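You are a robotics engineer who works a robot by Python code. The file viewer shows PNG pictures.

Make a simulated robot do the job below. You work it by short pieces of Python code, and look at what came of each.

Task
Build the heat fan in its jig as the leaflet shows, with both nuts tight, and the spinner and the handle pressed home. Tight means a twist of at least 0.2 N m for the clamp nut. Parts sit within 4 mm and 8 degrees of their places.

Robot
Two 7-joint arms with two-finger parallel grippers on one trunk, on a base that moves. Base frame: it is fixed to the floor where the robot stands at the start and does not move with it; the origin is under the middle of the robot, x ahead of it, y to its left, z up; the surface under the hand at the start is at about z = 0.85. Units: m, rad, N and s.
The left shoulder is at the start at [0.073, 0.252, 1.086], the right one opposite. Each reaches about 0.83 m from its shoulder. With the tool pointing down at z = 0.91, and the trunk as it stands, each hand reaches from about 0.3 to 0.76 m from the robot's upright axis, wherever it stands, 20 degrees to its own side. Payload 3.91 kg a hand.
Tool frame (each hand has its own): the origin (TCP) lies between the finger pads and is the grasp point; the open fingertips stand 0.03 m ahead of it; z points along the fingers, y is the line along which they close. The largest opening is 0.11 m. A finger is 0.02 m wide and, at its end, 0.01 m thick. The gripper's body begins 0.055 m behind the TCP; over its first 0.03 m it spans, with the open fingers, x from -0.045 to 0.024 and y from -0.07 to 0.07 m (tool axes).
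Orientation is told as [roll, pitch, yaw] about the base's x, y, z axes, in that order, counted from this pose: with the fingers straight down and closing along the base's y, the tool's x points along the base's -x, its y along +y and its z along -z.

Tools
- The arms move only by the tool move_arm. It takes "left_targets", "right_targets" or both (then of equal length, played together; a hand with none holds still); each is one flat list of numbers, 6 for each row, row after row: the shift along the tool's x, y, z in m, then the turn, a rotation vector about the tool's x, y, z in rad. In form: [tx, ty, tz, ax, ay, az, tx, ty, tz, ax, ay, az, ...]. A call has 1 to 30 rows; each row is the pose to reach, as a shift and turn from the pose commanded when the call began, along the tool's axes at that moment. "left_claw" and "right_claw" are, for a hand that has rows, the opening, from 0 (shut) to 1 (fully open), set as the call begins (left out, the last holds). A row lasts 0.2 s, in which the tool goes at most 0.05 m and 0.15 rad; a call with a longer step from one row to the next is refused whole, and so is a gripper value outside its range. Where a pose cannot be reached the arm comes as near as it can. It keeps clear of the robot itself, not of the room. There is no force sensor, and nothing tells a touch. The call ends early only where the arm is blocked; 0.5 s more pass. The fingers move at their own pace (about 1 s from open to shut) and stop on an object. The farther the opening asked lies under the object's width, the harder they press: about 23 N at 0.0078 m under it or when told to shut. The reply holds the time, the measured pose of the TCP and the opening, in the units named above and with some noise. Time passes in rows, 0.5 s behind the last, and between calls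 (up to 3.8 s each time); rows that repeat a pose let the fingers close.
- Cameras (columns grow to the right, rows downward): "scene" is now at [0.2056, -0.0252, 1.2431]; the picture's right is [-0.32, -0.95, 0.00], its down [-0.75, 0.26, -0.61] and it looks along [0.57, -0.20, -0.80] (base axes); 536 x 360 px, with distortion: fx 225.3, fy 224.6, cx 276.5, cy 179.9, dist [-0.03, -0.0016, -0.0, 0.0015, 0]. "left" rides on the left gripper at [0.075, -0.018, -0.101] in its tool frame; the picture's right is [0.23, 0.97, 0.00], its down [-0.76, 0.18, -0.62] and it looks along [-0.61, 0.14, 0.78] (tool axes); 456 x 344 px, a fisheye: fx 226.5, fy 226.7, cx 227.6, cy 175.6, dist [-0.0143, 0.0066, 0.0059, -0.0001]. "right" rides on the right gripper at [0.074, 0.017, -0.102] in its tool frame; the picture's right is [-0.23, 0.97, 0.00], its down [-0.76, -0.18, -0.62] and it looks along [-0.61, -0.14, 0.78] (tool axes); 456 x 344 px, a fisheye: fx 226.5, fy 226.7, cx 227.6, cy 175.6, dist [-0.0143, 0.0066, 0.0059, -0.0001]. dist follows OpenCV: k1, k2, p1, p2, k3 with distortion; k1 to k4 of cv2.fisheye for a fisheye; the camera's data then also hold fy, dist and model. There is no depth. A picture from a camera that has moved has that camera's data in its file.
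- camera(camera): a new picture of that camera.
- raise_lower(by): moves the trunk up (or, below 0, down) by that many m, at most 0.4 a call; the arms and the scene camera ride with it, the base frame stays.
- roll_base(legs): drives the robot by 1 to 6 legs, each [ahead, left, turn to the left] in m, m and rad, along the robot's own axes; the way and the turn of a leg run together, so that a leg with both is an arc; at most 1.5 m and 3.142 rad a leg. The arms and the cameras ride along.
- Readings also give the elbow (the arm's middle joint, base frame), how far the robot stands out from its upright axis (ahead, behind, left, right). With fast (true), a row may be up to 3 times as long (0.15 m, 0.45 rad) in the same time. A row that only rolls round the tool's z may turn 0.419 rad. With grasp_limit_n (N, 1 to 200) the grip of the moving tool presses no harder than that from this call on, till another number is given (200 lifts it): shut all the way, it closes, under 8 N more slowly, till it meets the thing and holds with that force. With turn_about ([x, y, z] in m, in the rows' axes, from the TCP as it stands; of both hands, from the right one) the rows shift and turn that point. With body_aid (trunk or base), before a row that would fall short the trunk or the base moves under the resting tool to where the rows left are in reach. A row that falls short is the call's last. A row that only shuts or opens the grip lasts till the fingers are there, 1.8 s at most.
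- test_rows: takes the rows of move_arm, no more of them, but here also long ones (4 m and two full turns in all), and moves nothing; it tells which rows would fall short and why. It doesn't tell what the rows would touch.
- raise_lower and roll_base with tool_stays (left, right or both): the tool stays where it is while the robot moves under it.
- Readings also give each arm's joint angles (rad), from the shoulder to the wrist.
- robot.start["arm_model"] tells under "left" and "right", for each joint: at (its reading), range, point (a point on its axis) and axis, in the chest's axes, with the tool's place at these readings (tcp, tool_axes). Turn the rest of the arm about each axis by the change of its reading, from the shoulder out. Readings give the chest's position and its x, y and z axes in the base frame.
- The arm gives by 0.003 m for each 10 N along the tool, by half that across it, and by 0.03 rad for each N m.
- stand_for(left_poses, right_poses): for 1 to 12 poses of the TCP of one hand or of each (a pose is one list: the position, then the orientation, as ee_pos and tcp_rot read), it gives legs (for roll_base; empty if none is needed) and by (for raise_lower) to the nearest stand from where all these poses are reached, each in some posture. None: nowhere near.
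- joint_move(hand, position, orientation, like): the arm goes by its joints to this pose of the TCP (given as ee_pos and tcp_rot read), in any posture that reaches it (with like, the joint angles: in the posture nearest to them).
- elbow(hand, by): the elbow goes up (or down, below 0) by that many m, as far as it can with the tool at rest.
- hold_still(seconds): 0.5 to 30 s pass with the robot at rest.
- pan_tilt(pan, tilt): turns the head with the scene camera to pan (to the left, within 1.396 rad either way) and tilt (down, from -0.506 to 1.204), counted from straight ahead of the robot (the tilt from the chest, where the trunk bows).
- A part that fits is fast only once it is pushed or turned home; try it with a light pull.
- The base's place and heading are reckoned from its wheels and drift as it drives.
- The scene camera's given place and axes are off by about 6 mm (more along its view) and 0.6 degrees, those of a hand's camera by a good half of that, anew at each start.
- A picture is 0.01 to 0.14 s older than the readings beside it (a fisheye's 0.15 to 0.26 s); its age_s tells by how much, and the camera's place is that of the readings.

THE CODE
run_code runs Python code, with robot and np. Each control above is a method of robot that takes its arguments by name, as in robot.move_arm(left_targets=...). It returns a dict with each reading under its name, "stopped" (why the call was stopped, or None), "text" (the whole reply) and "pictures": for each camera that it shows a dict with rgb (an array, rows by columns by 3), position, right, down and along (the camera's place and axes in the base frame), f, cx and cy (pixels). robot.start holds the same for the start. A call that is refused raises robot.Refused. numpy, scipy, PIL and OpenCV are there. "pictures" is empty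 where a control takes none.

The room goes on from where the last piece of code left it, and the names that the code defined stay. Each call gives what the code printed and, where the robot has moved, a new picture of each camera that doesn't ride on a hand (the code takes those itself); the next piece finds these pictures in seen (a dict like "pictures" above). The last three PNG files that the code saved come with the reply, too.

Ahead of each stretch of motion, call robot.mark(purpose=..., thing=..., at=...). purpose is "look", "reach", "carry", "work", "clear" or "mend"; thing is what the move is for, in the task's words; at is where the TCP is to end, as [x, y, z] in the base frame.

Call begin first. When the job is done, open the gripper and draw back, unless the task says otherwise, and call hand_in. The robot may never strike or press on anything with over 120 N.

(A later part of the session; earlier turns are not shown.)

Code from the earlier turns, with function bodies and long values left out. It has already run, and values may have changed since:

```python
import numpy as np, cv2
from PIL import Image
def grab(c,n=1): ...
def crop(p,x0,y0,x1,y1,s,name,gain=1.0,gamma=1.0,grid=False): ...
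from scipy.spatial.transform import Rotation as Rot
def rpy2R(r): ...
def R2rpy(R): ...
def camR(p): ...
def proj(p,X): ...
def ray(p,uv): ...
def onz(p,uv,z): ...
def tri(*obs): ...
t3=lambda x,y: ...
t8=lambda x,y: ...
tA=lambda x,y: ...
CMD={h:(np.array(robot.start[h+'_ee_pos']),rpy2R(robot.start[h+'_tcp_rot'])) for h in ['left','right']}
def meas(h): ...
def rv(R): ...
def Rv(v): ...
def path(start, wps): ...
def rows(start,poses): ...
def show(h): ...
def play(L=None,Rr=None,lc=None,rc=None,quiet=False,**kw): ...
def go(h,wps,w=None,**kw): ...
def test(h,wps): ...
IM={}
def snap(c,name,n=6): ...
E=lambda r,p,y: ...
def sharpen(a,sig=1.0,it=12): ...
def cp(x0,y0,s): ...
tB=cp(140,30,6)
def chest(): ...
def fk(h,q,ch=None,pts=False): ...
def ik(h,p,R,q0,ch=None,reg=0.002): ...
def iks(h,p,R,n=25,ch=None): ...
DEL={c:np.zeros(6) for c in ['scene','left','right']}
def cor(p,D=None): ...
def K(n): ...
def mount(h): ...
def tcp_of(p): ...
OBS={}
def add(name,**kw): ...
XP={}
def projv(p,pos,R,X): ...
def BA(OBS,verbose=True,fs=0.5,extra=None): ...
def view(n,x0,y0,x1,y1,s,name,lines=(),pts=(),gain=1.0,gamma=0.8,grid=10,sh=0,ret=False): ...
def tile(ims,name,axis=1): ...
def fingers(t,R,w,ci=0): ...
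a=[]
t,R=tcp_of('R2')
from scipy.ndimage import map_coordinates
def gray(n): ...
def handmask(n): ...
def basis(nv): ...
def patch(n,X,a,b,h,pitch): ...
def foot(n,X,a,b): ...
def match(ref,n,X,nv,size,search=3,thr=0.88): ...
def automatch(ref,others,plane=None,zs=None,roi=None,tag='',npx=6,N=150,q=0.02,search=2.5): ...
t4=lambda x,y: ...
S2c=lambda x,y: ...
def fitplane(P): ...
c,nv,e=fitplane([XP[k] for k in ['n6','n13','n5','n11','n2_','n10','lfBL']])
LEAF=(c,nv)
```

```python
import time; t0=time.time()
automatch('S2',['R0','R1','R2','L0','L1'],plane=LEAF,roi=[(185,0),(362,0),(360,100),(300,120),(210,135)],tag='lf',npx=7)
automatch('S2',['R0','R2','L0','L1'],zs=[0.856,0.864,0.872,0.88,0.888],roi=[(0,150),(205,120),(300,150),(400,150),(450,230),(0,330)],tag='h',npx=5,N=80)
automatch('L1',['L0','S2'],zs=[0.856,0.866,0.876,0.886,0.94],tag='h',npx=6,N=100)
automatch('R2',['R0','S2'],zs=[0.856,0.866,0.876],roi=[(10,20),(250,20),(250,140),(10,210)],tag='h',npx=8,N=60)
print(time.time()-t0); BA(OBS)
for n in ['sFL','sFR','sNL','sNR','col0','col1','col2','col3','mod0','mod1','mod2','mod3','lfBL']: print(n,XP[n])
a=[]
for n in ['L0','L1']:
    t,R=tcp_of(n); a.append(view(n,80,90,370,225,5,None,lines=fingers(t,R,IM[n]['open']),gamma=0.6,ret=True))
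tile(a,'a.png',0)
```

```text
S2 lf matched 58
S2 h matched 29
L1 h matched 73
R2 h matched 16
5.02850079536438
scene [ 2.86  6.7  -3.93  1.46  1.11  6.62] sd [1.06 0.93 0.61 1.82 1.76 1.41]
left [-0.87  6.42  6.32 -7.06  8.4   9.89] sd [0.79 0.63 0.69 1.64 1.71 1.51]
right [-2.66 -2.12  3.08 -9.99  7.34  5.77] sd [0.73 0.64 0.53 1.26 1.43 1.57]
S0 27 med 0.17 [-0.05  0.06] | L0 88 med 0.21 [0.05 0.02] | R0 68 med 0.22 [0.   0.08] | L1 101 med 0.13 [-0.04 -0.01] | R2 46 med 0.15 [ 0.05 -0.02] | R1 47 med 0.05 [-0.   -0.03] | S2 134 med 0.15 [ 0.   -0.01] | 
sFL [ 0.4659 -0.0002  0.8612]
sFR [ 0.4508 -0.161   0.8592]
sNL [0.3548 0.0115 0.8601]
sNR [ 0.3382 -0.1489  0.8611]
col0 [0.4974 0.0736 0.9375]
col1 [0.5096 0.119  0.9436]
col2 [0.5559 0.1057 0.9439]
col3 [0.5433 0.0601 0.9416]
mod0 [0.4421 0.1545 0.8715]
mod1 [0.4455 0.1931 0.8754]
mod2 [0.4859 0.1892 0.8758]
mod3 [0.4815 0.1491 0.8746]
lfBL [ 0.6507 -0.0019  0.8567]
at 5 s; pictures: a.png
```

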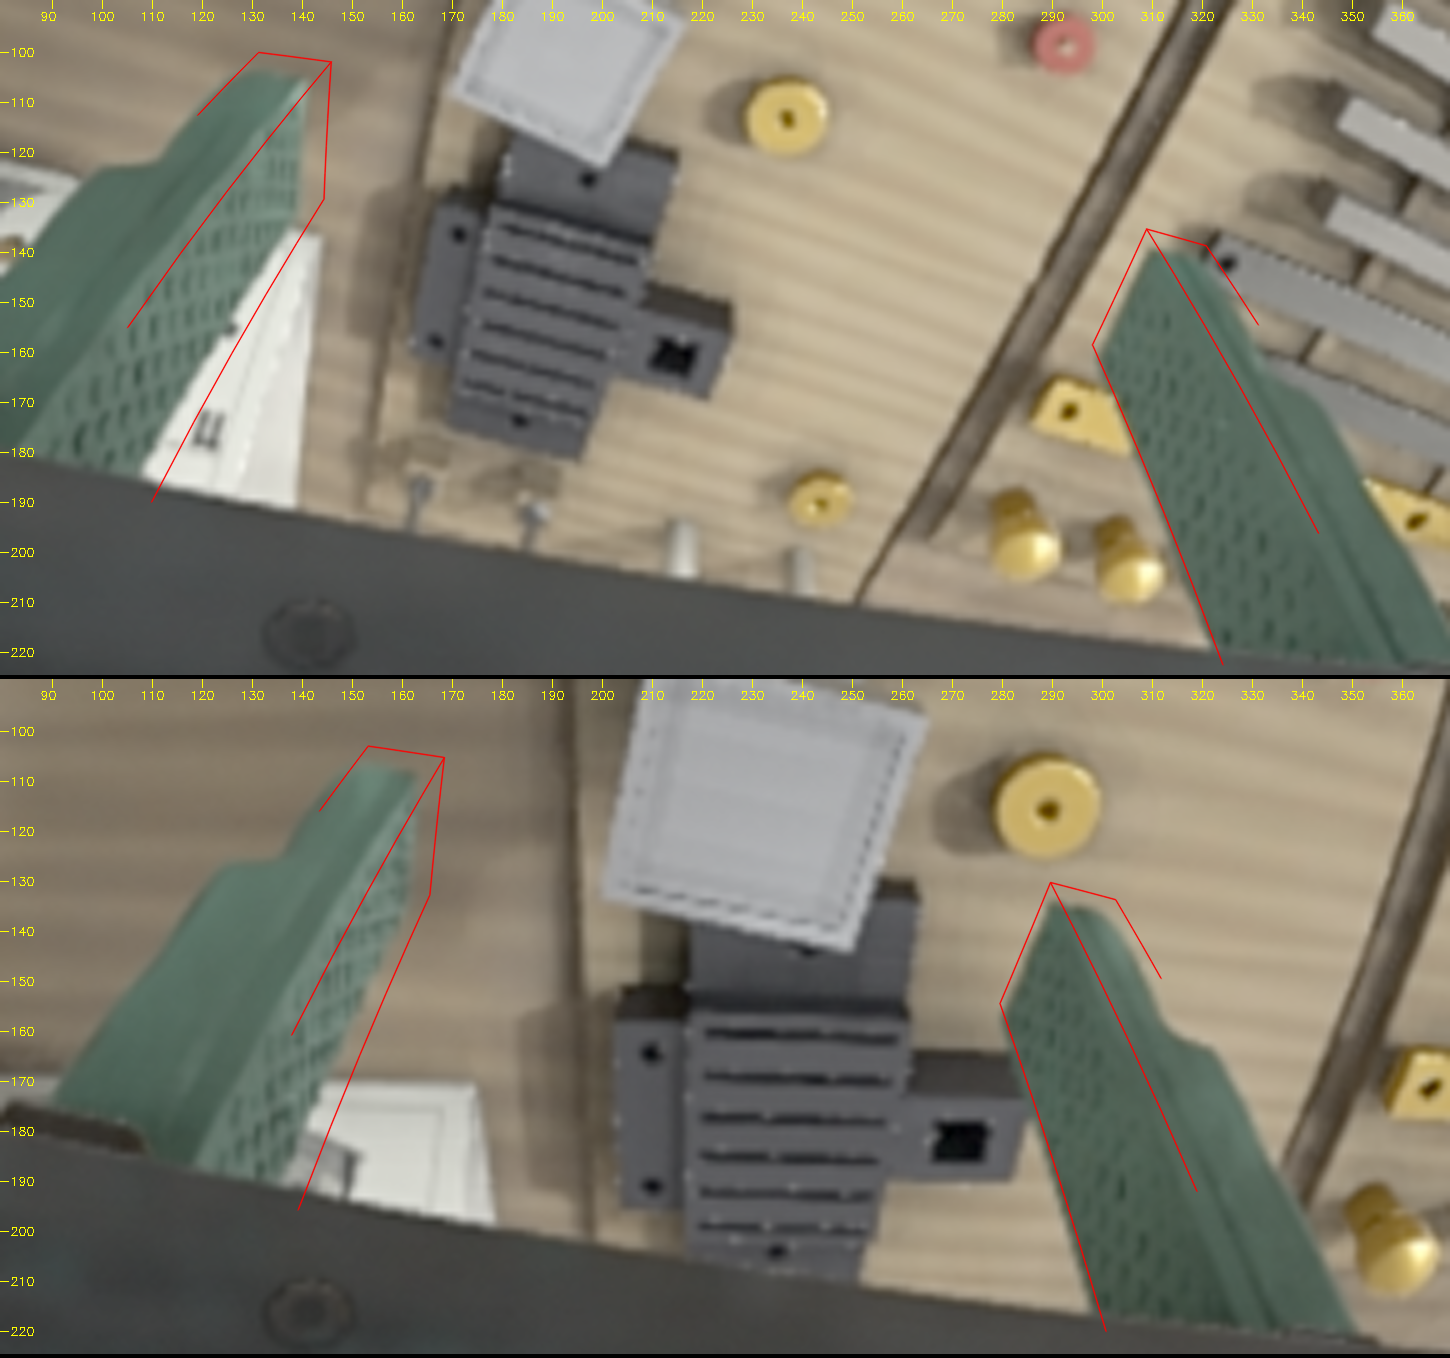

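```python
def Rz(d): return Rv([0,0,np.radians(d)])
def box(c,yaw,sx,sy,z0,z1,ci=0,R=None):
    R=Rz(yaw) if R is None else R; c=np.array([c[0],c[1],c[2] if len(c)>2 else 0.]); o=[]
    cs=[(1,1),(1,-1),(-1,-1),(-1,1),(1,1)]
    for z in (z0,z1): o.append(([c+R@np.array([a*sx/2,b*sy/2,z]) for a,b in cs],ci))
    if z0!=z1:
        for a,b in cs[:4]: o.append(([c+R@np.array([a*sx/2,b*sy/2,z]) for z in (z0,z1)],ci))
    return o
def circ(c,r,nv=(0,0,1),ci=0):
    a,b=basis(nv) if abs(nv[1])<0.9 else (np.array([1.,0,0]),np.array([0,0,1.])); th=np.linspace(0,2*np.pi,41)
    return [(np.array(c)+r*(np.outer(np.cos(th),a)+np.outer(np.sin(th),b)),ci)]
t,R=tcp_of('L1'); cc=[0.5266,0.0896]
ln=fingers(t,R,0.08)+box(cc,-16,.048,.048,.933,.943,1)+box(cc,-16,.048,.048,.857,.865,1)+box(cc,-16,.03,.03,.865,.933,2)
tile([view('R2',250,70,350,125,10,None,lines=ln,ret=True,sh=1.0),view('S2',85,100,200,205,8,None,lines=ln,ret=True)],'a.png',0)
tile([view('L1',185,55,280,155,8,None,lines=ln[4:],ret=True),view('R0',340,85,410,150,10,None,lines=ln[4:],ret=True,sh=1.0)],'b.png')
```

```text
at 5 s; pictures: a.png, b.png
```

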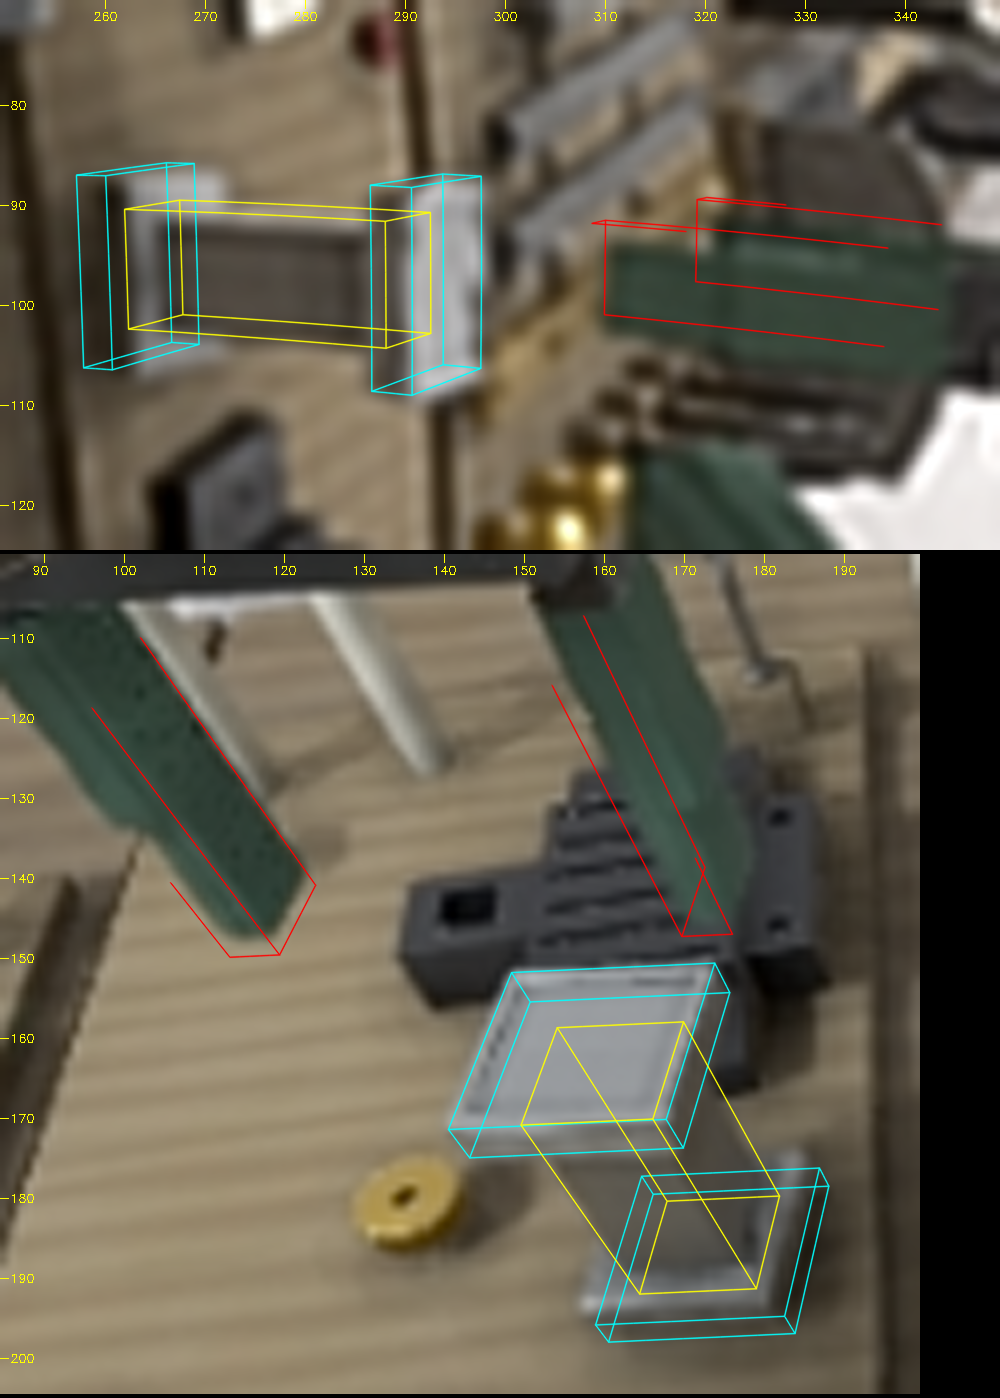

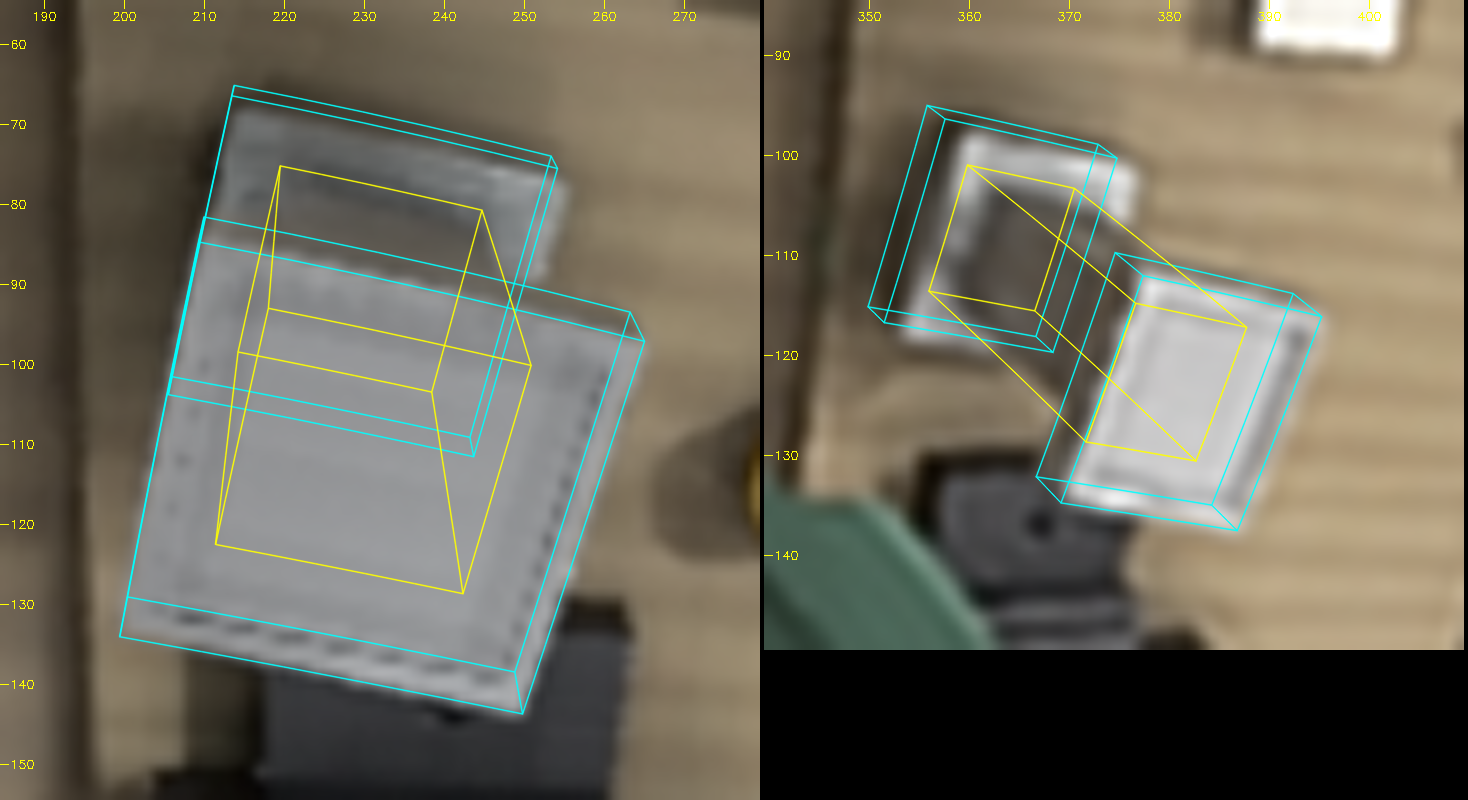

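```python
a=[view('L0',120,95,155,140,10,None,ret=True,gamma=0.6,grid=5),view('L0',292,130,327,175,10,None,ret=True,gamma=0.6,grid=5),view('L1',140,97,175,142,10,None,ret=True,gamma=0.6,grid=5),view('L1',272,125,307,170,10,None,ret=True,gamma=0.6,grid=5)]
b=[view('R0',132,140,167,185,10,None,ret=True,gamma=0.6,grid=5,sh=1),view('R0',302,105,337,150,10,None,ret=True,gamma=0.6,grid=5,sh=1),view('R1',132,140,167,185,10,None,ret=True,gamma=0.6,grid=5,sh=1),view('R1',302,105,337,150,10,None,ret=True,gamma=0.6,grid=5,sh=1)]
tile([tile(a,None),tile(b,None)],'a.png',0)
t,R=tcp_of('R2')
view('S2',385,40,470,145,10,'b.png',lines=fingers(t,R,0.11))
```

```text
at 5 s; pictures: a.png, b.png
```

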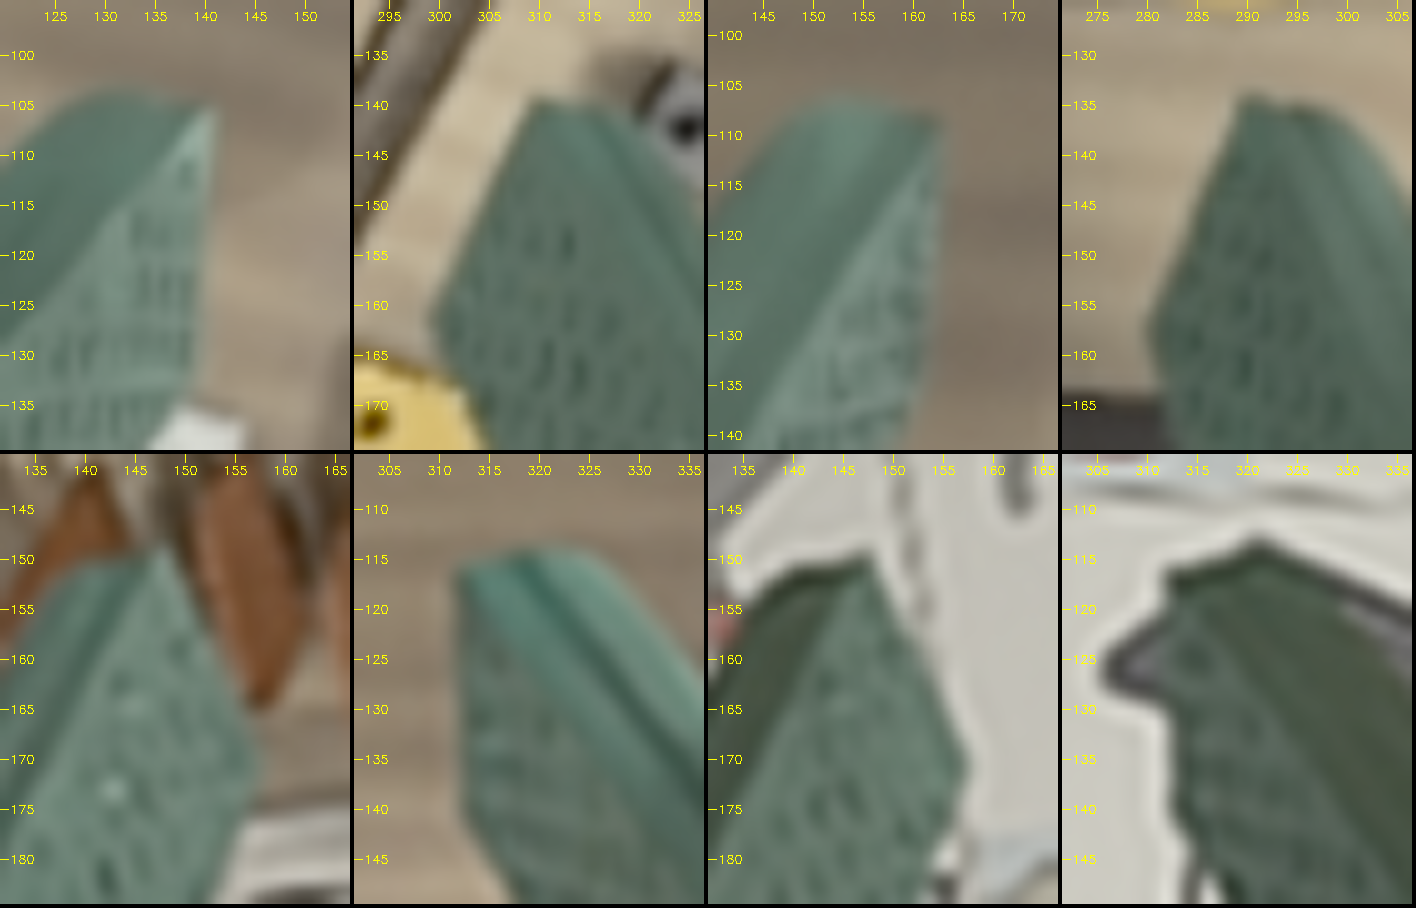

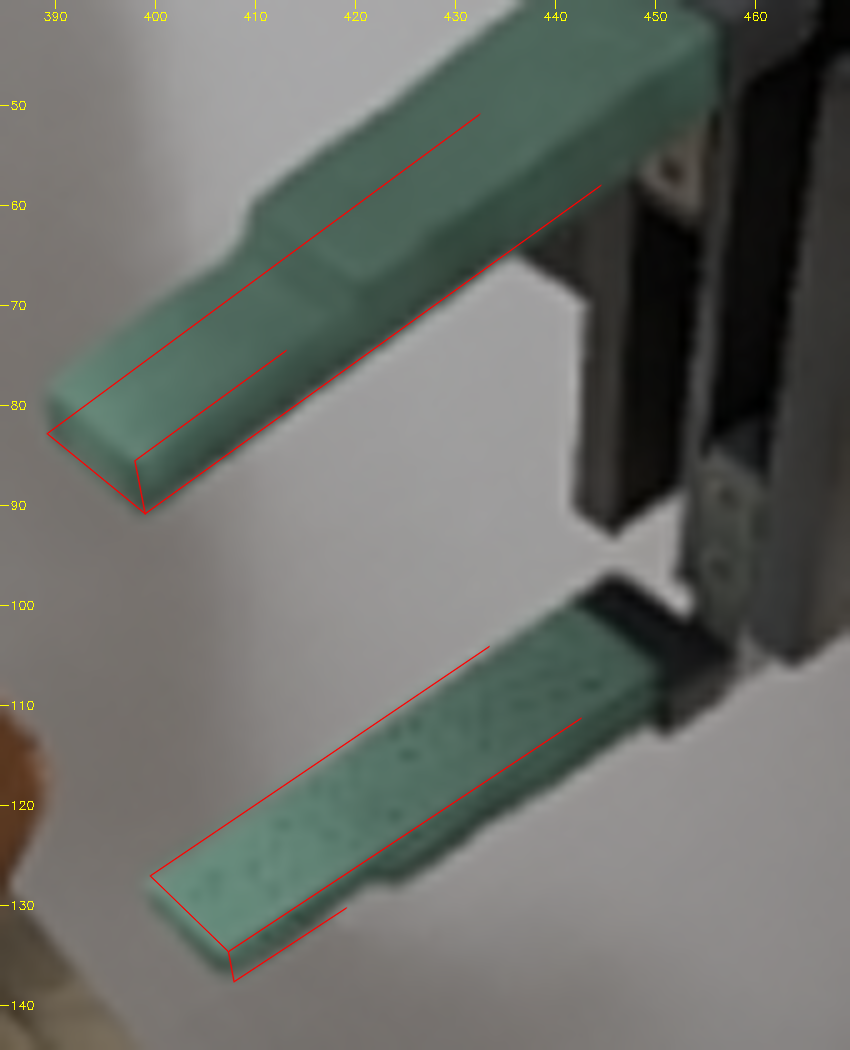

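```python
import scipy.sparse as sp, scipy.sparse.linalg as spl
from scipy.optimize._numdiff import approx_derivative,group_columns
# (picture, picture giving the hand pose, opening, side, near(+1)/far(-1), uv)
FO=[('L0','L0',.11,-1,1,(141.4,104.8)),('L0','L0',.11,1,1,(309.2,138.6)),('L0','L0',.11,1,-1,(298.8,161.5)),
('L1','L1',.08,-1,1,(163.6,107.8)),('L1','L1',.08,1,1,(289.5,133.4)),('L1','L1',.08,1,-1,(279.5,157.3)),
('R0','R0',.11,-1,1,(147.8,148.6)),('R0','R0',.11,-1,-1,(157.8,171)),('R0','R0',.11,1,1,(311.2,115.6)),('R0','R0',.11,1,-1,(312.3,141)),
('S2','R2',.11,1,1,(399,91)),('S2','R2',.11,1,-1,(389.3,82.5)),('S2','R2',.11,-1,-1,(398.8,128.3)),('S2','R2',.11,-1,1,(406.8,135.5)),
('S2','L1',.08,1,1,(118.6,147.3)),('S2','L1',.08,1,-1,(123,138.3))]
FP=np.array([2.,9.5,30.])
PD={}   # small pose corrections of single pictures
def cor(p,D=None,pd=None):
    d=(D or DEL)[p['cam']]
    if pd is None: pd=p.get('pd')
    if pd is not None: d=d+pd
    R=camR(p); q=dict(p); q['position']=p['position']+R@d[:3]; R2_=R@Rv(d[3:])
    q['right'],q['down'],q['along']=R2_.T; return q
def BA(OBS,verbose=True,fs=0.4,psig=(0.15,0.4),fw=0.8):
    global FP
    names=[n for n in OBS if len(OBS[n])>=2]; cams=['scene','left','right']
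    X0=np.array([tri(*[(K(k),uv) for k,uv in OBS[n].items()])[0] for n in names])
    by={}
    for i,n in enumerate(names):
        for k,uv in OBS[n].items(): by.setdefault(k,[]).append((i,uv))
    by={k:(np.array([a for a,b in v]),np.array([b for a,b in v])) for k,v in by.items()}
    ks=list(by); NC=21+6*len(ks)
    sig=np.r_[[6.]*3,[10.]*3,[4.]*3,[6.]*3,[4.]*3,[6.]*3,3,1,0.4,np.tile([psig[0]]*3+[psig[1]]*3,len(ks))]
    mu=np.zeros(NC); mu[18:21]=[0,10,30]
    TC={k:tcp_of(k) for k in set(f[1] for f in FO)}
    def f(x):
        D={c:x[6*i:6*i+6]*1e-3 for i,c in enumerate(cams)}; X=X0+x[NC:].reshape(-1,3)*1e-3
        o=[(proj(cor(IM[k],D,x[21+6*j:27+6*j]*1e-3),X[by[k][0]])-by[k][1]).ravel() for j,k in enumerate(ks)]
        dl,a,zt=x[18:21]*1e-3
        for k,kh,w,s,nf,uv in FO:
            t,R=TC[kh]; o.append((proj(cor(IM[k],D,np.zeros(6)),t+R@np.array([nf*a,s*(w+dl)/2,zt]))[0]-uv)*fw)
        return np.concatenate(o+[(x[:NC]-mu)/sig*0.3])
    m1=sum(len(v[0]) for v in by.values())*2; m2=2*len(FO); A=sp.lil_matrix((m1+m2+NC,NC+3*len(names))); r=0
    for j,k in enumerate(ks):
        c=cams.index(IM[k]['cam']); n=len(by[k][0]); A[r:r+2*n,6*c:6*c+6]=1; A[r:r+2*n,21+6*j:27+6*j]=1
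        for i in by[k][0]: A[r:r+2,NC+3*i:NC+3+3*i]=1; r+=2
    A[r:r+m2,:21]=1; r+=m2
    for i in range(NC): A[r+i,i]=1
    x=np.r_[np.concatenate([DEL[c] for c in cams])*1e3,FP,np.concatenate([IM[k].get('pd',np.zeros(6)) for k in ks])*1e3,np.zeros(3*len(names))]
    g=group_columns(A)
    for it in range(10):
        e=f(x); J=approx_derivative(f,x,method='2-point',abs_step=1e-3,sparsity=(A,g))
        n2=np.repeat((e[:m1].reshape(-1,2)**2).sum(1),2); w=np.r_[1/(1+n2/fs**2) if it>2 else 1/np.sqrt(1+n2/fs**2),np.ones(m2+NC)]
        H=(J.T@sp.diags(w)@J+1e-6*sp.eye(len(x))).tocsc(); x=x-spl.spsolve(H,J.T@(w*e))
    e=f(x)
    for i,c in enumerate(cams): DEL[c]=x[6*i:6*i+6]*1e-3
    FP=x[18:21].copy()
    for j,k in enumerate(ks): IM[k]['pd']=x[21+6*j:27+6*j]*1e-3
    for n,X in zip(names,X0+x[NC:].reshape(-1,3)*1e-3): XP[n]=X
    cov=spl.splu(H).solve(np.eye(len(x),21))[:21]; sd=np.sqrt(np.diag(cov))*0.3
    if verbose:
        for i,c in enumerate(cams): print(c,np.round(DEL[c]*1e3,2),'sd',np.round(sd[6*i:6*i+6],2))
        print('finger',FP,np.round(e[m1:m1+m2]/fw,1)); r=0
        for k in ks:
            n=len(by[k][0]); ee=e[r:r+2*n].reshape(-1,2); r+=2*n; print(k,n,'med %.2f'%np.median(np.linalg.norm(ee,axis=1)),np.round(IM[k]['pd']*1e3,1))
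BA(OBS)
for n in ['sFL','sFR','sNL','sNR','col0','col1','col2','col3','mod0','mod1','mod2','mod3','lfBL']: print(n,XP[n])
```

```text
scene [ 1.08  7.27 -5.32  0.13  6.95  0.78] sd [0.64 0.56 0.41 1.34 1.28 0.75]
left [ 1.47  5.12  6.99 -4.24  2.83  5.95] sd [0.24 0.32 0.41 1.48 1.31 0.97]
right [-1.13 -1.95  2.   -7.63  3.17  0.19] sd [0.23 0.3  0.34 1.09 0.92 0.9 ]
finger [ 2.5507  9.8224 29.6201] [-0.1 -0.4 -0.   0.1 -0.4  0.   0.3 -0.1  0.2  0.2  0.2  0.1 -0.4  0.3  0.3 -0.5  0.1  0.  -0.2  0.3 -0.2 -0.4 -0.1  0.2  0.4 -0.5 -0.1 -0.2 -0.1  0.5  0.
  1. ]
S0 27 med 0.13 [-0.  -0.   0.  -0.  -0.2  0.1]
L0 88 med 0.19 [ 0.4  0.1  0.  -0.2  0.7  0.3]
R0 68 med 0.21 [ 0.   0.2  0.1 -0.6 -0.   0.2]
L1 101 med 0.11 [-0.4 -0.1 -0.   0.2 -0.7 -0.4]
R2 46 med 0.11 [-0.  -0.1 -0.1  0.4  0.1 -0.2]
R1 47 med 0.03 [ 0.  -0.1 -0.   0.2  0.1  0. ]
S2 134 med 0.10 [ 0.  -0.  -0.   0.2  0.1  0.3]
sFL [ 0.4644 -0.0005  0.8599]
sFR [ 0.4494 -0.1615  0.8591]
sNL [0.3531 0.011  0.8591]
sNR [ 0.3366 -0.1497  0.8609]
col0 [0.4962 0.0741 0.9356]
col1 [0.5087 0.1198 0.9412]
col2 [0.5549 0.1063 0.9416]
col3 [0.5424 0.0606 0.9396]
mod0 [0.4407 0.1549 0.8687]
mod1 [0.4441 0.1936 0.8723]
mod2 [0.4847 0.1897 0.8724]
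mod3 [0.4802 0.1495 0.8718]
lfBL [ 0.6493 -0.002   0.855 ]
at 5 s; pictures: none, as the robot has not moved
```

```python
def B(c,R,sx,sy,z0,z1,off=(0,0),**k):
    return dict(t='box',c=np.array(c,float)+R@np.array([off[0],off[1],(z0+z1)/2]),R=R,h=np.array([sx/2,sy/2,abs(z1-z0)/2]),**k)
def Cy(c,R,d,z0,z1,off=(0,0),**k):
    return dict(t='cyl',c=np.array(c,float)+R@np.array([off[0],off[1],(z0+z1)/2]),R=R,h=np.array([d/2,d/2,abs(z1-z0)/2]),**k)
def loc2w(pr,U): return pr['c']+(U*pr['h'])@pr['R'].T
def samples(pr,cam,step=1.3):
    o=(cam['position']-pr['c'])@pr['R']; h=pr['h']; ds=np.linalg.norm(o)/226*step; U=[];T=[]
    only=pr.get('only')   # subset of 'top','bot','side'
    def seg(a,b,L):
        n=max(2,int(L/ds)); m=min(0.25,1.0*ds/max(L,1e-6)); s=np.linspace(m,1-m,n)[:,None]; U.append(a+(b-a)*s); T.append(np.tile((b-a),(n,1)))
    if pr['t']=='box':
        for ax in range(3):
            i,j=[k for k in range(3) if k!=ax]
            if h[ax]<1e-6: continue
            for si in (1,-1):
                for sj in (1,-1):
                    kind='side' if ax==2 else ('top' if sj==1 else 'bot')
                    if only is not None and kind not in only: continue
                    if h[2]<1e-6 and kind=='bot': continue
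                    fi,fj=o[i]*si>h[i],o[j]*sj>h[j]
                    if h[2]>1e-6 and not(fi or fj): continue
                    if pr.get('sil') and fi and fj: continue
                    a=np.zeros(3);a[i]=si;a[j]=sj;b=a.copy();a[ax]=-1;b[ax]=1; seg(a,b,2*h[ax])
    else:
        ph=np.arctan2(o[1],o[0]); al=np.arccos(min(1,h[0]/max(np.hypot(o[0],o[1]),1e-9)))
        if h[2]>1e-6 and (only is None or 'side' in only):
            for s in (1,-1):
                a=np.array([np.cos(ph+s*al),np.sin(ph+s*al),-1]); b=a.copy(); b[2]=1; seg(a,b,2*h[2])
        for sz,kind in ((1,'top'),(-1,'bot')):
            if only is not None and kind not in only: continue
            if h[2]<1e-6 and sz==-1: continue
            n=max(12,int(2*np.pi*h[0]/ds)); th=np.linspace(-np.pi,np.pi,n,endpoint=False)
            cap=o[2]*sz>h[2] or h[2]<1e-6
            if not cap: th=th[np.abs(th)<al]
            elif pr.get('sil') and h[2]>1e-6: th=th[np.abs(th)>al]
            th=th+ph; U.append(np.stack([np.cos(th),np.sin(th),np.full(len(th),sz)],1)); T.append(np.stack([-np.sin(th),np.cos(th),0*th],1))
    if not U: return np.zeros((0,3)),np.zeros((0,3))
    return np.concatenate(U),np.concatenate(T)
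def blocked(pr,O,X,grow=0.):
    h=pr['h']+grow
    if pr['h'][2]<1e-6 or pr.get('thin'): return np.zeros(len(X),bool)
    o=(O-pr['c'])@pr['R']/h; d=(X-O)@pr['R']/h; d=np.where(np.abs(d)<1e-12,1e-12,d)
    t1=np.minimum((-1-o)/d,(1-o)/d); t2=np.maximum((-1-o)/d,(1-o)/d)
    if pr['t']=='box': a,b=t1.max(1),t2.min(1)
    else:
        A=(d[:,:2]**2).sum(1); Bq=d[:,:2]@o[:2]; Cq=o[:2]@o[:2]-1; D=Bq**2-A*Cq; s=np.sqrt(np.maximum(D,0))
        a=np.maximum(t1[:,2],(-Bq-s)/A); b=np.where(D>0,np.minimum(t2[:,2],(-Bq+s)/A),-1)
    L=np.linalg.norm(X-O,axis=1)
    return (a<b)&(a>0)&((1-a)*L>0.0004+2*grow)
def vis(prs,n,mask=True):
    cam=K(n); out=[]
    for i,pr in enumerate(prs):
        if pr.get('occ'): continue
        U,T=samples(pr,cam)
        if not len(U): continue
        X=loc2w(pr,U); ok=np.ones(len(U),bool)
        for j,q in enumerate(prs):
            if j!=i: ok&=~blocked(q,cam['position'],X)
        uv=proj(cam,X); H,W=cam['rgb'].shape[:2]
        ok&=(uv[:,0]>2)&(uv[:,0]<W-3)&(uv[:,1]>2)&(uv[:,1]<H-3)&((X-cam['position'])@cam['along']>0.01)
        if mask: ok&=map_coordinates(handmask(n),[uv[:,1],uv[:,0]],order=0,cval=0)>0
        if ok.any(): out.append((i,U[ok],T[ok]))
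    return out
def fit(fn,x0,ims,sig,rng=(3,2,1.5,1.2,1.2),gmin=2.5,verbose=True,extra=None,wim=None):
    # x0, sig: dicts, in mm and degrees; fn(params, picture name) -> primitives
    keys=[k for k in x0 if sig.get(k,0)>0]; x=np.array([x0[k] for k in keys],float); xp=x.copy(); sg=np.array([sig[k] for k in keys])
    mk=lambda x:{**x0,**dict(zip(keys,x))}
    cams={n:K(n) for n in ims}
    for rg in rng:
        data=[]
        for n in ims:
            prs=fn(mk(x),n); cam=cams[n]; im=cam['rgb']
            for i,U,T in vis(prs,n):
                uv=proj(cam,loc2w(prs[i],U)); tg=proj(cam,loc2w(prs[i],U+T*1e-3))-uv; tg/=np.linalg.norm(tg,axis=1)[:,None]+1e-12
                nr=np.stack([-tg[:,1],tg[:,0]],1); s=np.arange(-rg-0.5,rg+0.51,0.25); pr_=0
                for k in (-0.7,0,0.7):
                    Q=uv[:,None]+nr[:,None]*s[None,:,None]+tg[:,None]*k
                    pr_=pr_+np.stack([map_coordinates(im[...,c],[Q[...,1],Q[...,0]],order=3,prefilter=False,mode='nearest') for c in range(3)],-1)/3
                G=np.linalg.norm(pr_[:,2:]-pr_[:,:-2],axis=-1)/0.5/np.sqrt(3); ss=s[1:-1]
                pk=(G[:,1:-1]>=G[:,2:])&(G[:,1:-1]>G[:,:-2]); sc=G[:,1:-1]*pk*np.exp(-0.5*(ss[1:-1]/rg)**2); j=sc.argmax(1)+1; a=np.arange(len(j))
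                g0,g1,g2=G[a,j-1],G[a,j],G[a,j+1]; ok=(sc.max(1)>0)&(g1>gmin)
                off=ss[j]+0.25*0.5*(g0-g2)/np.minimum(g0-2*g1+g2,-1e-9)
                if ok.any(): data.append((n,i,U[ok],(uv+nr*off[:,None])[ok],nr[ok],np.minimum(g1[ok]/12,1)**0.5*prs[i].get('w',1)*(wim or {}).get(n,1)))
        def f(x):
            P={n:fn(mk(x),n) for n in ims}
            return np.concatenate([((proj(cams[n],loc2w(P[n][i],U))-q)*nr).sum(1) for n,i,U,q,nr,w in data])
        W=np.concatenate([d[5] for d in data])
        for it in range(3):
            e=f(x); J=np.stack([(f(x+np.eye(len(x))[k]*0.01)-e)/0.01 for k in range(len(x))],1)
            w=W**2/(1+(e/(0.3*rg))**2)/0.6**2; H=J.T@(J*w[:,None])+np.diag(1/sg**2); x=x-np.linalg.solve(H,J.T@(w*e)+(x-xp)/sg**2)
    sd=np.sqrt(np.diag(np.linalg.inv(H))); e=f(x)
    if verbose: print(' '.join('%s=%.2f(%.2f)'%(k,v,s) for k,v,s in zip(keys,x,sd)),'| n',len(e),'med',np.round(np.median(np.abs(e)),2))
    return mk(x)
def draw(n,prs,name=None,pad=8,S=700,roi=None,gamma=0.7,sh=0,dots=True,gain=1.0,lines=()):
    cam=K(n); P=[(i,proj(cam,loc2w(prs[i],U))) for i,U,T in vis(prs,n,mask=False)]
    if roi is None:
        al=np.concatenate([p for i,p in P]); x0,y0=al.min(0)-pad; x1,y1=al.max(0)+pad
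    else: x0,y0,x1,y1=roi
    x0,y0=max(0,int(x0)),max(0,int(y0)); s=max(2,min(16,int(S/max(x1-x0,y1-y0))))
    b=view(n,x0,y0,x1,y1,s,None,ret=True,gamma=gamma,sh=sh,gain=gain,lines=lines); cols=[(255,0,0),(0,255,255),(255,255,0),(255,0,255),(0,255,0),(255,128,0)]
    if dots:
        for i,p in P:
            for u in (p-[x0,y0]+0.5)*s-0.5: cv2.circle(b,(int(round(u[0])),int(round(u[1]))),1,cols[i%6],-1)
    cv2.putText(b,n,(b.shape[1]-60,b.shape[0]-8),0,0.6,(255,255,255),1)
    if name: Image.fromarray(b).save(name)
    return b
mm=1e-3
def m_col(p,n=None,c=None,R=None):
    c=np.array([p['x'],p['y'],p['z']])*mm if c is None else c; R=Rz(p['yaw']) if R is None else R
    return [B(c,R,p['tw']*mm,p['tw']*mm,-p['tt']*mm,0),B(c,R,p['sx']*mm,p['sy']*mm,-(p['H']-p['ft'])*mm,-p['tt']*mm,only=['side']),B(c,R,p['fx']*mm,p['fy']*mm,-p['H']*mm,-(p['H']-p['ft'])*mm)]
col=dict(x=525.5,y=90.2,z=940,yaw=-16,tw=48,tt=9,sx=30,sy=30,H=76,ft=6,fx=46,fy=46)
ims=['S2','L0','L1','R0','R2']
col=fit(m_col,col,ims,{k:4 for k in col})
tile([tile([draw(n,m_col(col),S=520) for n in ims[:3]],None),tile([draw(n,m_col(col),S=520) for n in ims[3:]],None)],'a.png',0)
def m_base(p,n=None):
    c=np.array([p['x'],p['y'],p['z']])*mm; R=Rz(p['yaw'])
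    return [B(c,R,p['bx']*mm,p['by']*mm,-p['bt']*mm,0,off=(p['bo']*mm,0)),B(c,R,p['fo']*mm,p['fo']*mm,0,p['fh']*mm,thin=True),B(c,R,p['fi']*mm,p['fi']*mm,p['fh']*mm,p['fh']*mm)]+[Cy(c,R,p['sd']*mm,0,p['sh']*mm,off=(0,s*p['sp']*mm),only=['side','top']) for s in (1,-1)]
print(tri((K('S0'),t3(681,551)),(K('R0'),t3(1029,215)),(K('R2'),t3(858,178))),tri((K('S0'),t3(900,512)),(K('R0'),t3(793,222)),(K('R2'),t3(765,213))))
base=dict(x=401,y=-75,z=866,yaw=-5.6,bx=84,by=134,bt=6,bo=0,fo=57,fh=5,fi=48,sd=6,sh=112,sp=55)
tile([draw(n,m_base(base),S=620,gamma=0.5) for n in ['S2','R0','R2']],'b.png')
```

```text
x=525.30(0.08) y=90.21(0.05) z=941.18(0.18) yaw=-16.53(0.13) tw=48.40(0.09) tt=0.20(0.23) sx=28.91(0.39) sy=28.72(0.30) H=71.42(0.33) ft=0.46(0.36) fx=47.96(0.22) fy=47.87(0.24) | n 1273 med 0.19
(array([ 0.405 , -0.0192,  0.9778]), [0.4, 0.4, 0.4]) (array([ 0.3945, -0.1306,  0.978 ]), [1.0, 0.3, 1.3])
at 5 s; pictures: a.png, b.png
```

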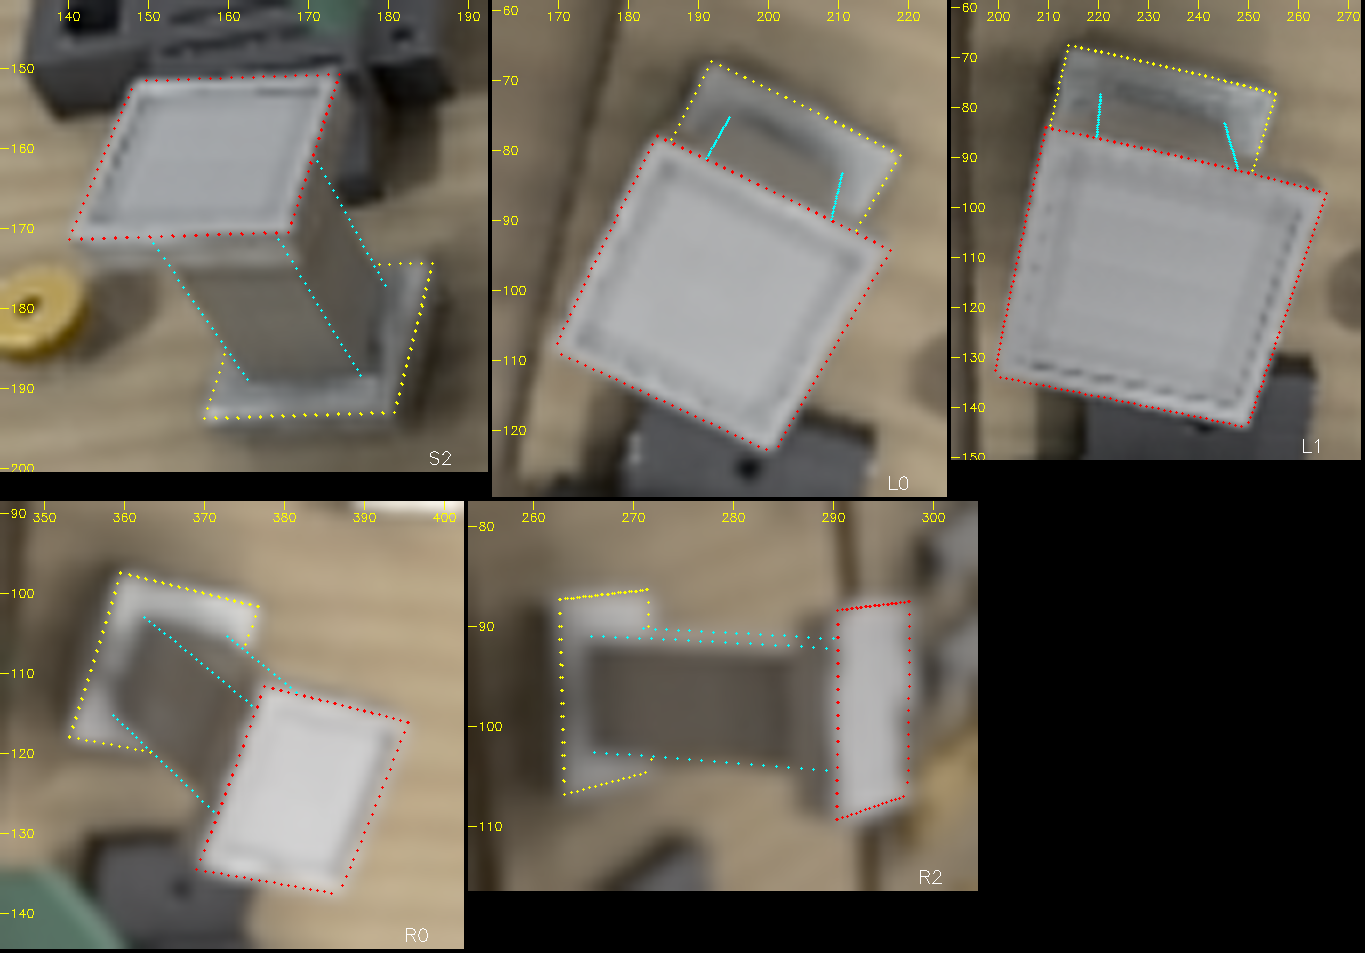

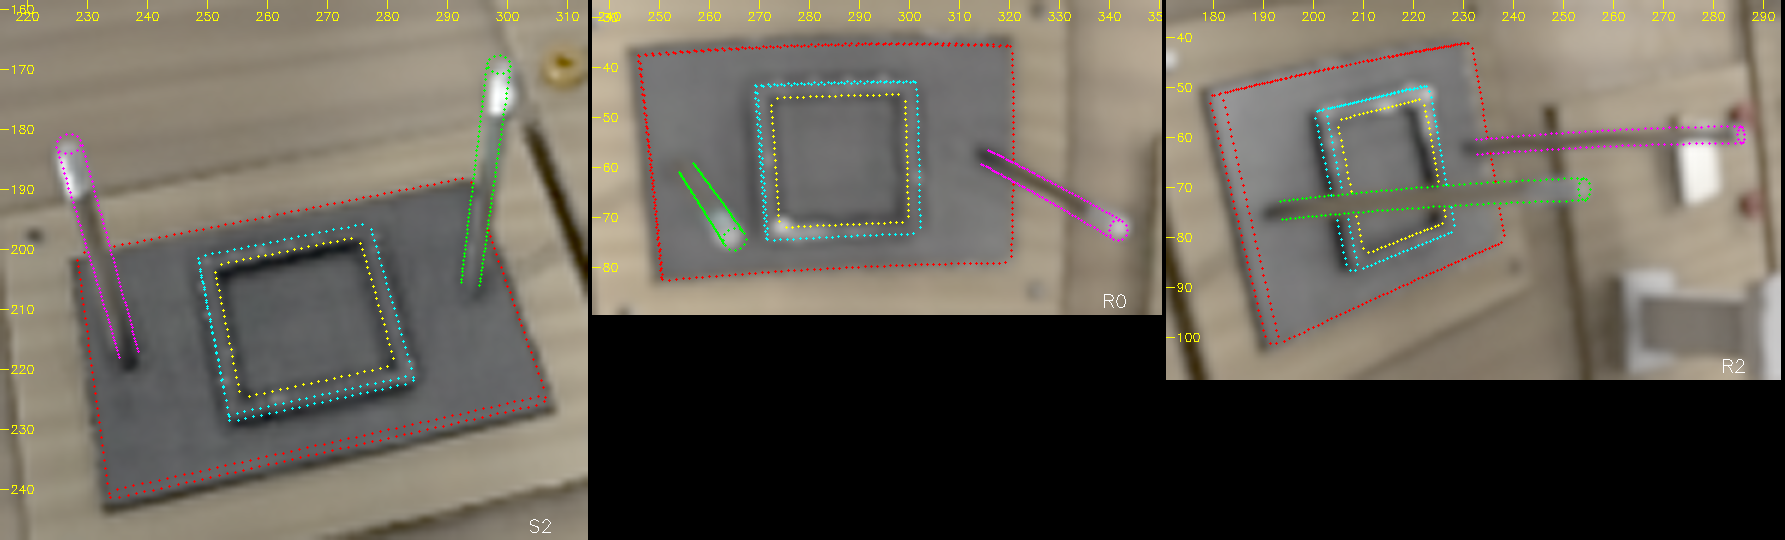

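```python
def m_base(p,n=None):
    c=np.array([p['x'],p['y'],p['z']])*mm; R=Rz(p['yaw'])
    return [B(c,R,p['bx']*mm,p['by']*mm,0,0,off=(p['bo']*mm,0)),B(c,R,p['fo']*mm,p['fo']*mm,p['fh']*mm,p['fh']*mm,w=0.5),B(c,R,p['fi']*mm,p['fi']*mm,p['fh']*mm,p['fh']*mm,w=0.5)]+[Cy(c,R,p['sd']*mm,0.003,p['sh']*mm,off=(0,s*p['sp']*mm),only=['side']) for s in (1,-1)]
base=dict(x=400.5,y=-75,z=860,yaw=-5.6,bx=84,by=136,bo=0,fo=59,fh=7,fi=50,sd=5.5,sh=117,sp=56)
ims=['S2','R0','R2','L0','L1']
base=fit(m_base,base,ims,{**{k:2 for k in base},'sh':0},rng=(1.5,1.2,1.2,1.2))
tile([tile([draw(n,m_base(base),S=800,gamma=0.5) for n in ims[:2]],None),tile([draw(n,m_base(base),S=600,gamma=0.5) for n in ims[2:]],None)],'b.png',0)
view('S2',240,185,295,238,16,'a.png',gamma=0.6,gain=2.0,sh=0.6)
```

```text
x=401.00(0.06) y=-75.21(0.06) z=862.35(0.15) yaw=-5.54(0.05) bx=88.69(0.18) by=138.05(0.19) bo=0.11(0.12) fo=58.51(0.31) fh=6.87(0.30) fi=49.25(0.32) sd=6.03(0.09) sp=55.97(0.09) | n 2119 med 0.25
at 5 s; pictures: b.png, a.png
```

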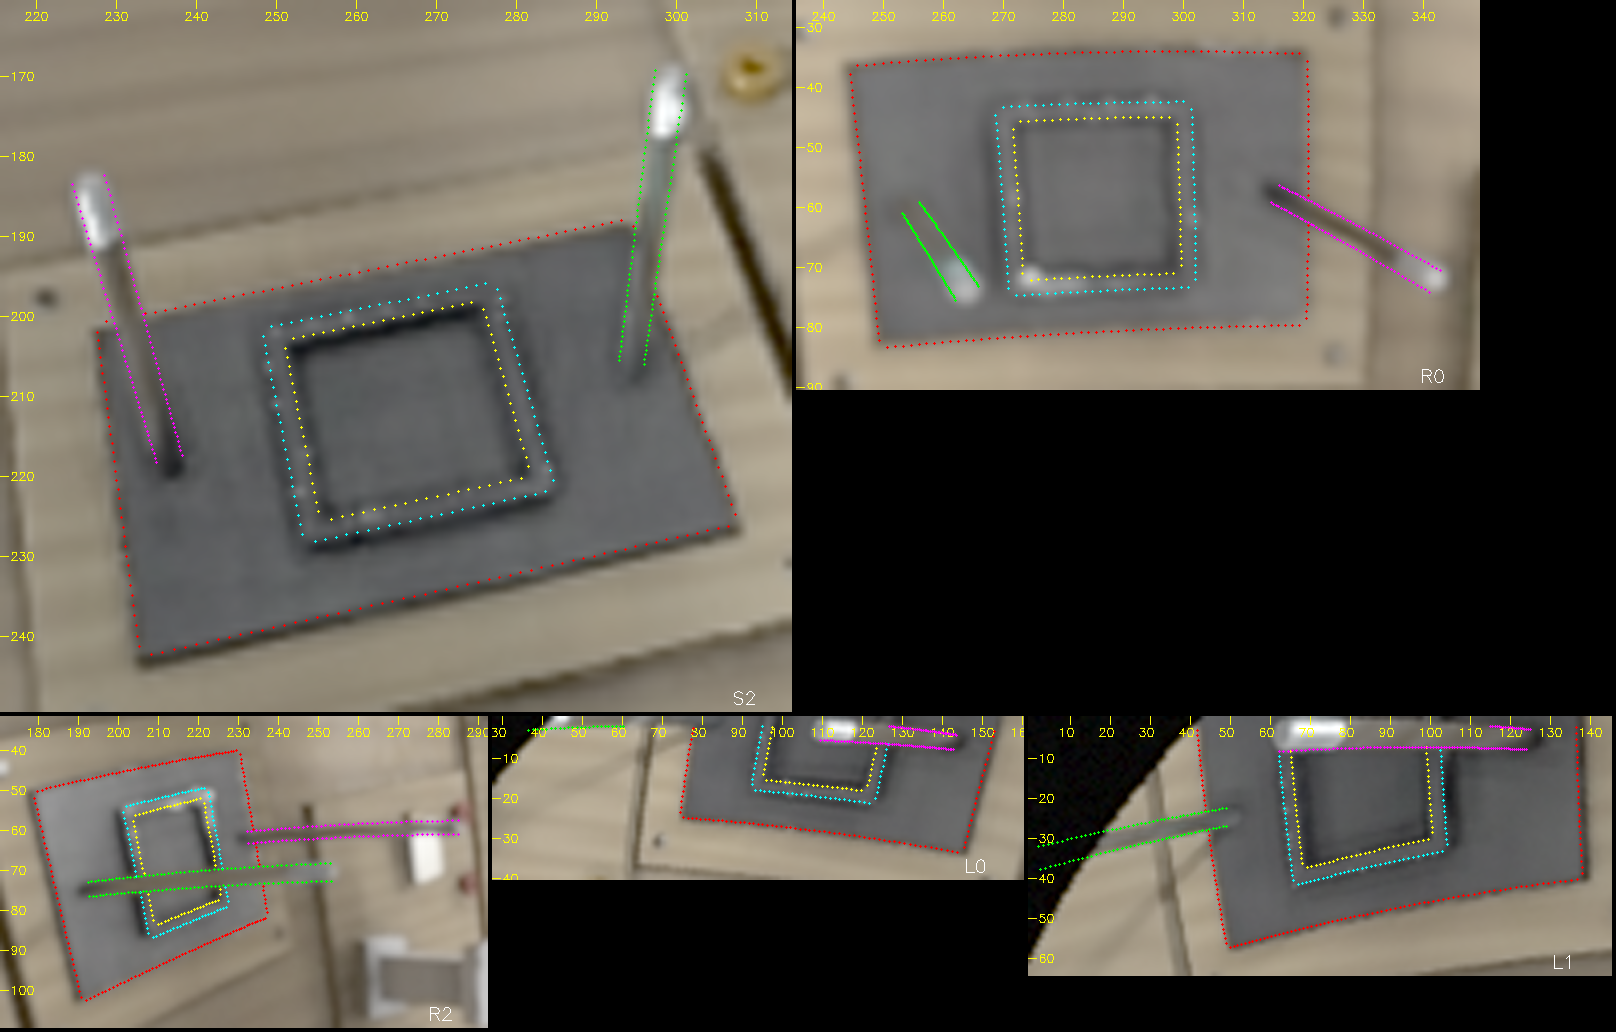

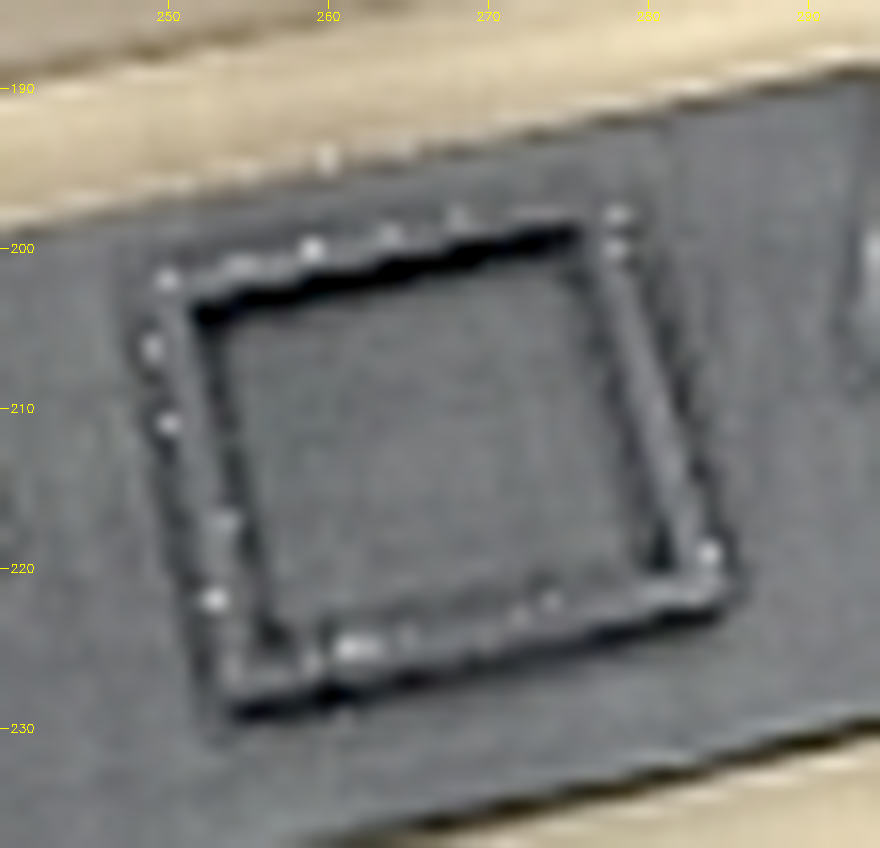

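```python
def now(h):
    p=robot.camera(camera=h)['pictures'][h]; p['cam']=h; return tcp_of(p)
def err(h):
    t,R=now(h); c,Rc=CMD[h]; print(h,'true',t,'err mm',np.round((t-c)*1e3,2),'rot mrad',np.round(rv(R@Rc.T)*1e3,1)); return t-c,rv(R@Rc.T)
def grip(h,w,n=1,**kw):
    ps=[CMD[h]]*n
    return play(L=ps,lc=w/0.11,**kw) if h=='left' else play(Rr=ps,rc=w/0.11,**kw)
err('left')
robot.mark(purpose='reach',thing='column',at=[0.5253,0.0902,0.955])
g=np.array([0.5248,0.0900,0.955]); Rg=E(0,0,-16.5)
go('left',[(g+[0,0,0.03],Rg,0.025),(g,Rg,0.015)],w=0.066)
err('left')
L2=snap('left','L2')
grip('left',0)
err('left')
L3=snap('left','L3'); S3=snap('scene','S3'); R3=snap('right','R3')
col.update(tt=10,ft=7,H=78.5)
tile([draw(n,m_col(col),S=700,pad=25) for n in ['L2','L3']],'a.png')
```

```text
left true [0.5136 0.0866 1.0251] err mm [1.6  1.56 0.06] rot mrad [ 0.9 -1.9 -1.1]
left t 5.7 pos [0.5253 0.0901 0.9564] err mm [0.5 0.1 1.4] rot err [ 0.0001 -0.0032 -0.    ] open 0.0662 q [2.236, 0.433, -1.562, 1.627, 1.688, -1.628, 0.909] 
left true [0.524  0.0898 0.9553] err mm [-0.77 -0.15  0.32] rot mrad [ 1.8 -1.5 -1.4]
left t 6.8 pos [0.5251 0.09   0.9564] err mm [0.3 0.  1.4] rot err [ 0.002  -0.0037 -0.    ] open 0.048 q [2.236, 0.433, -1.562, 1.628, 1.688, -1.628, 0.909] 
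left true [0.5243 0.0898 0.9557] err mm [-0.49 -0.16  0.72] rot mrad [ 2.4 -2.6 -1.1]
at 7 s; pictures: scene, a.png
```

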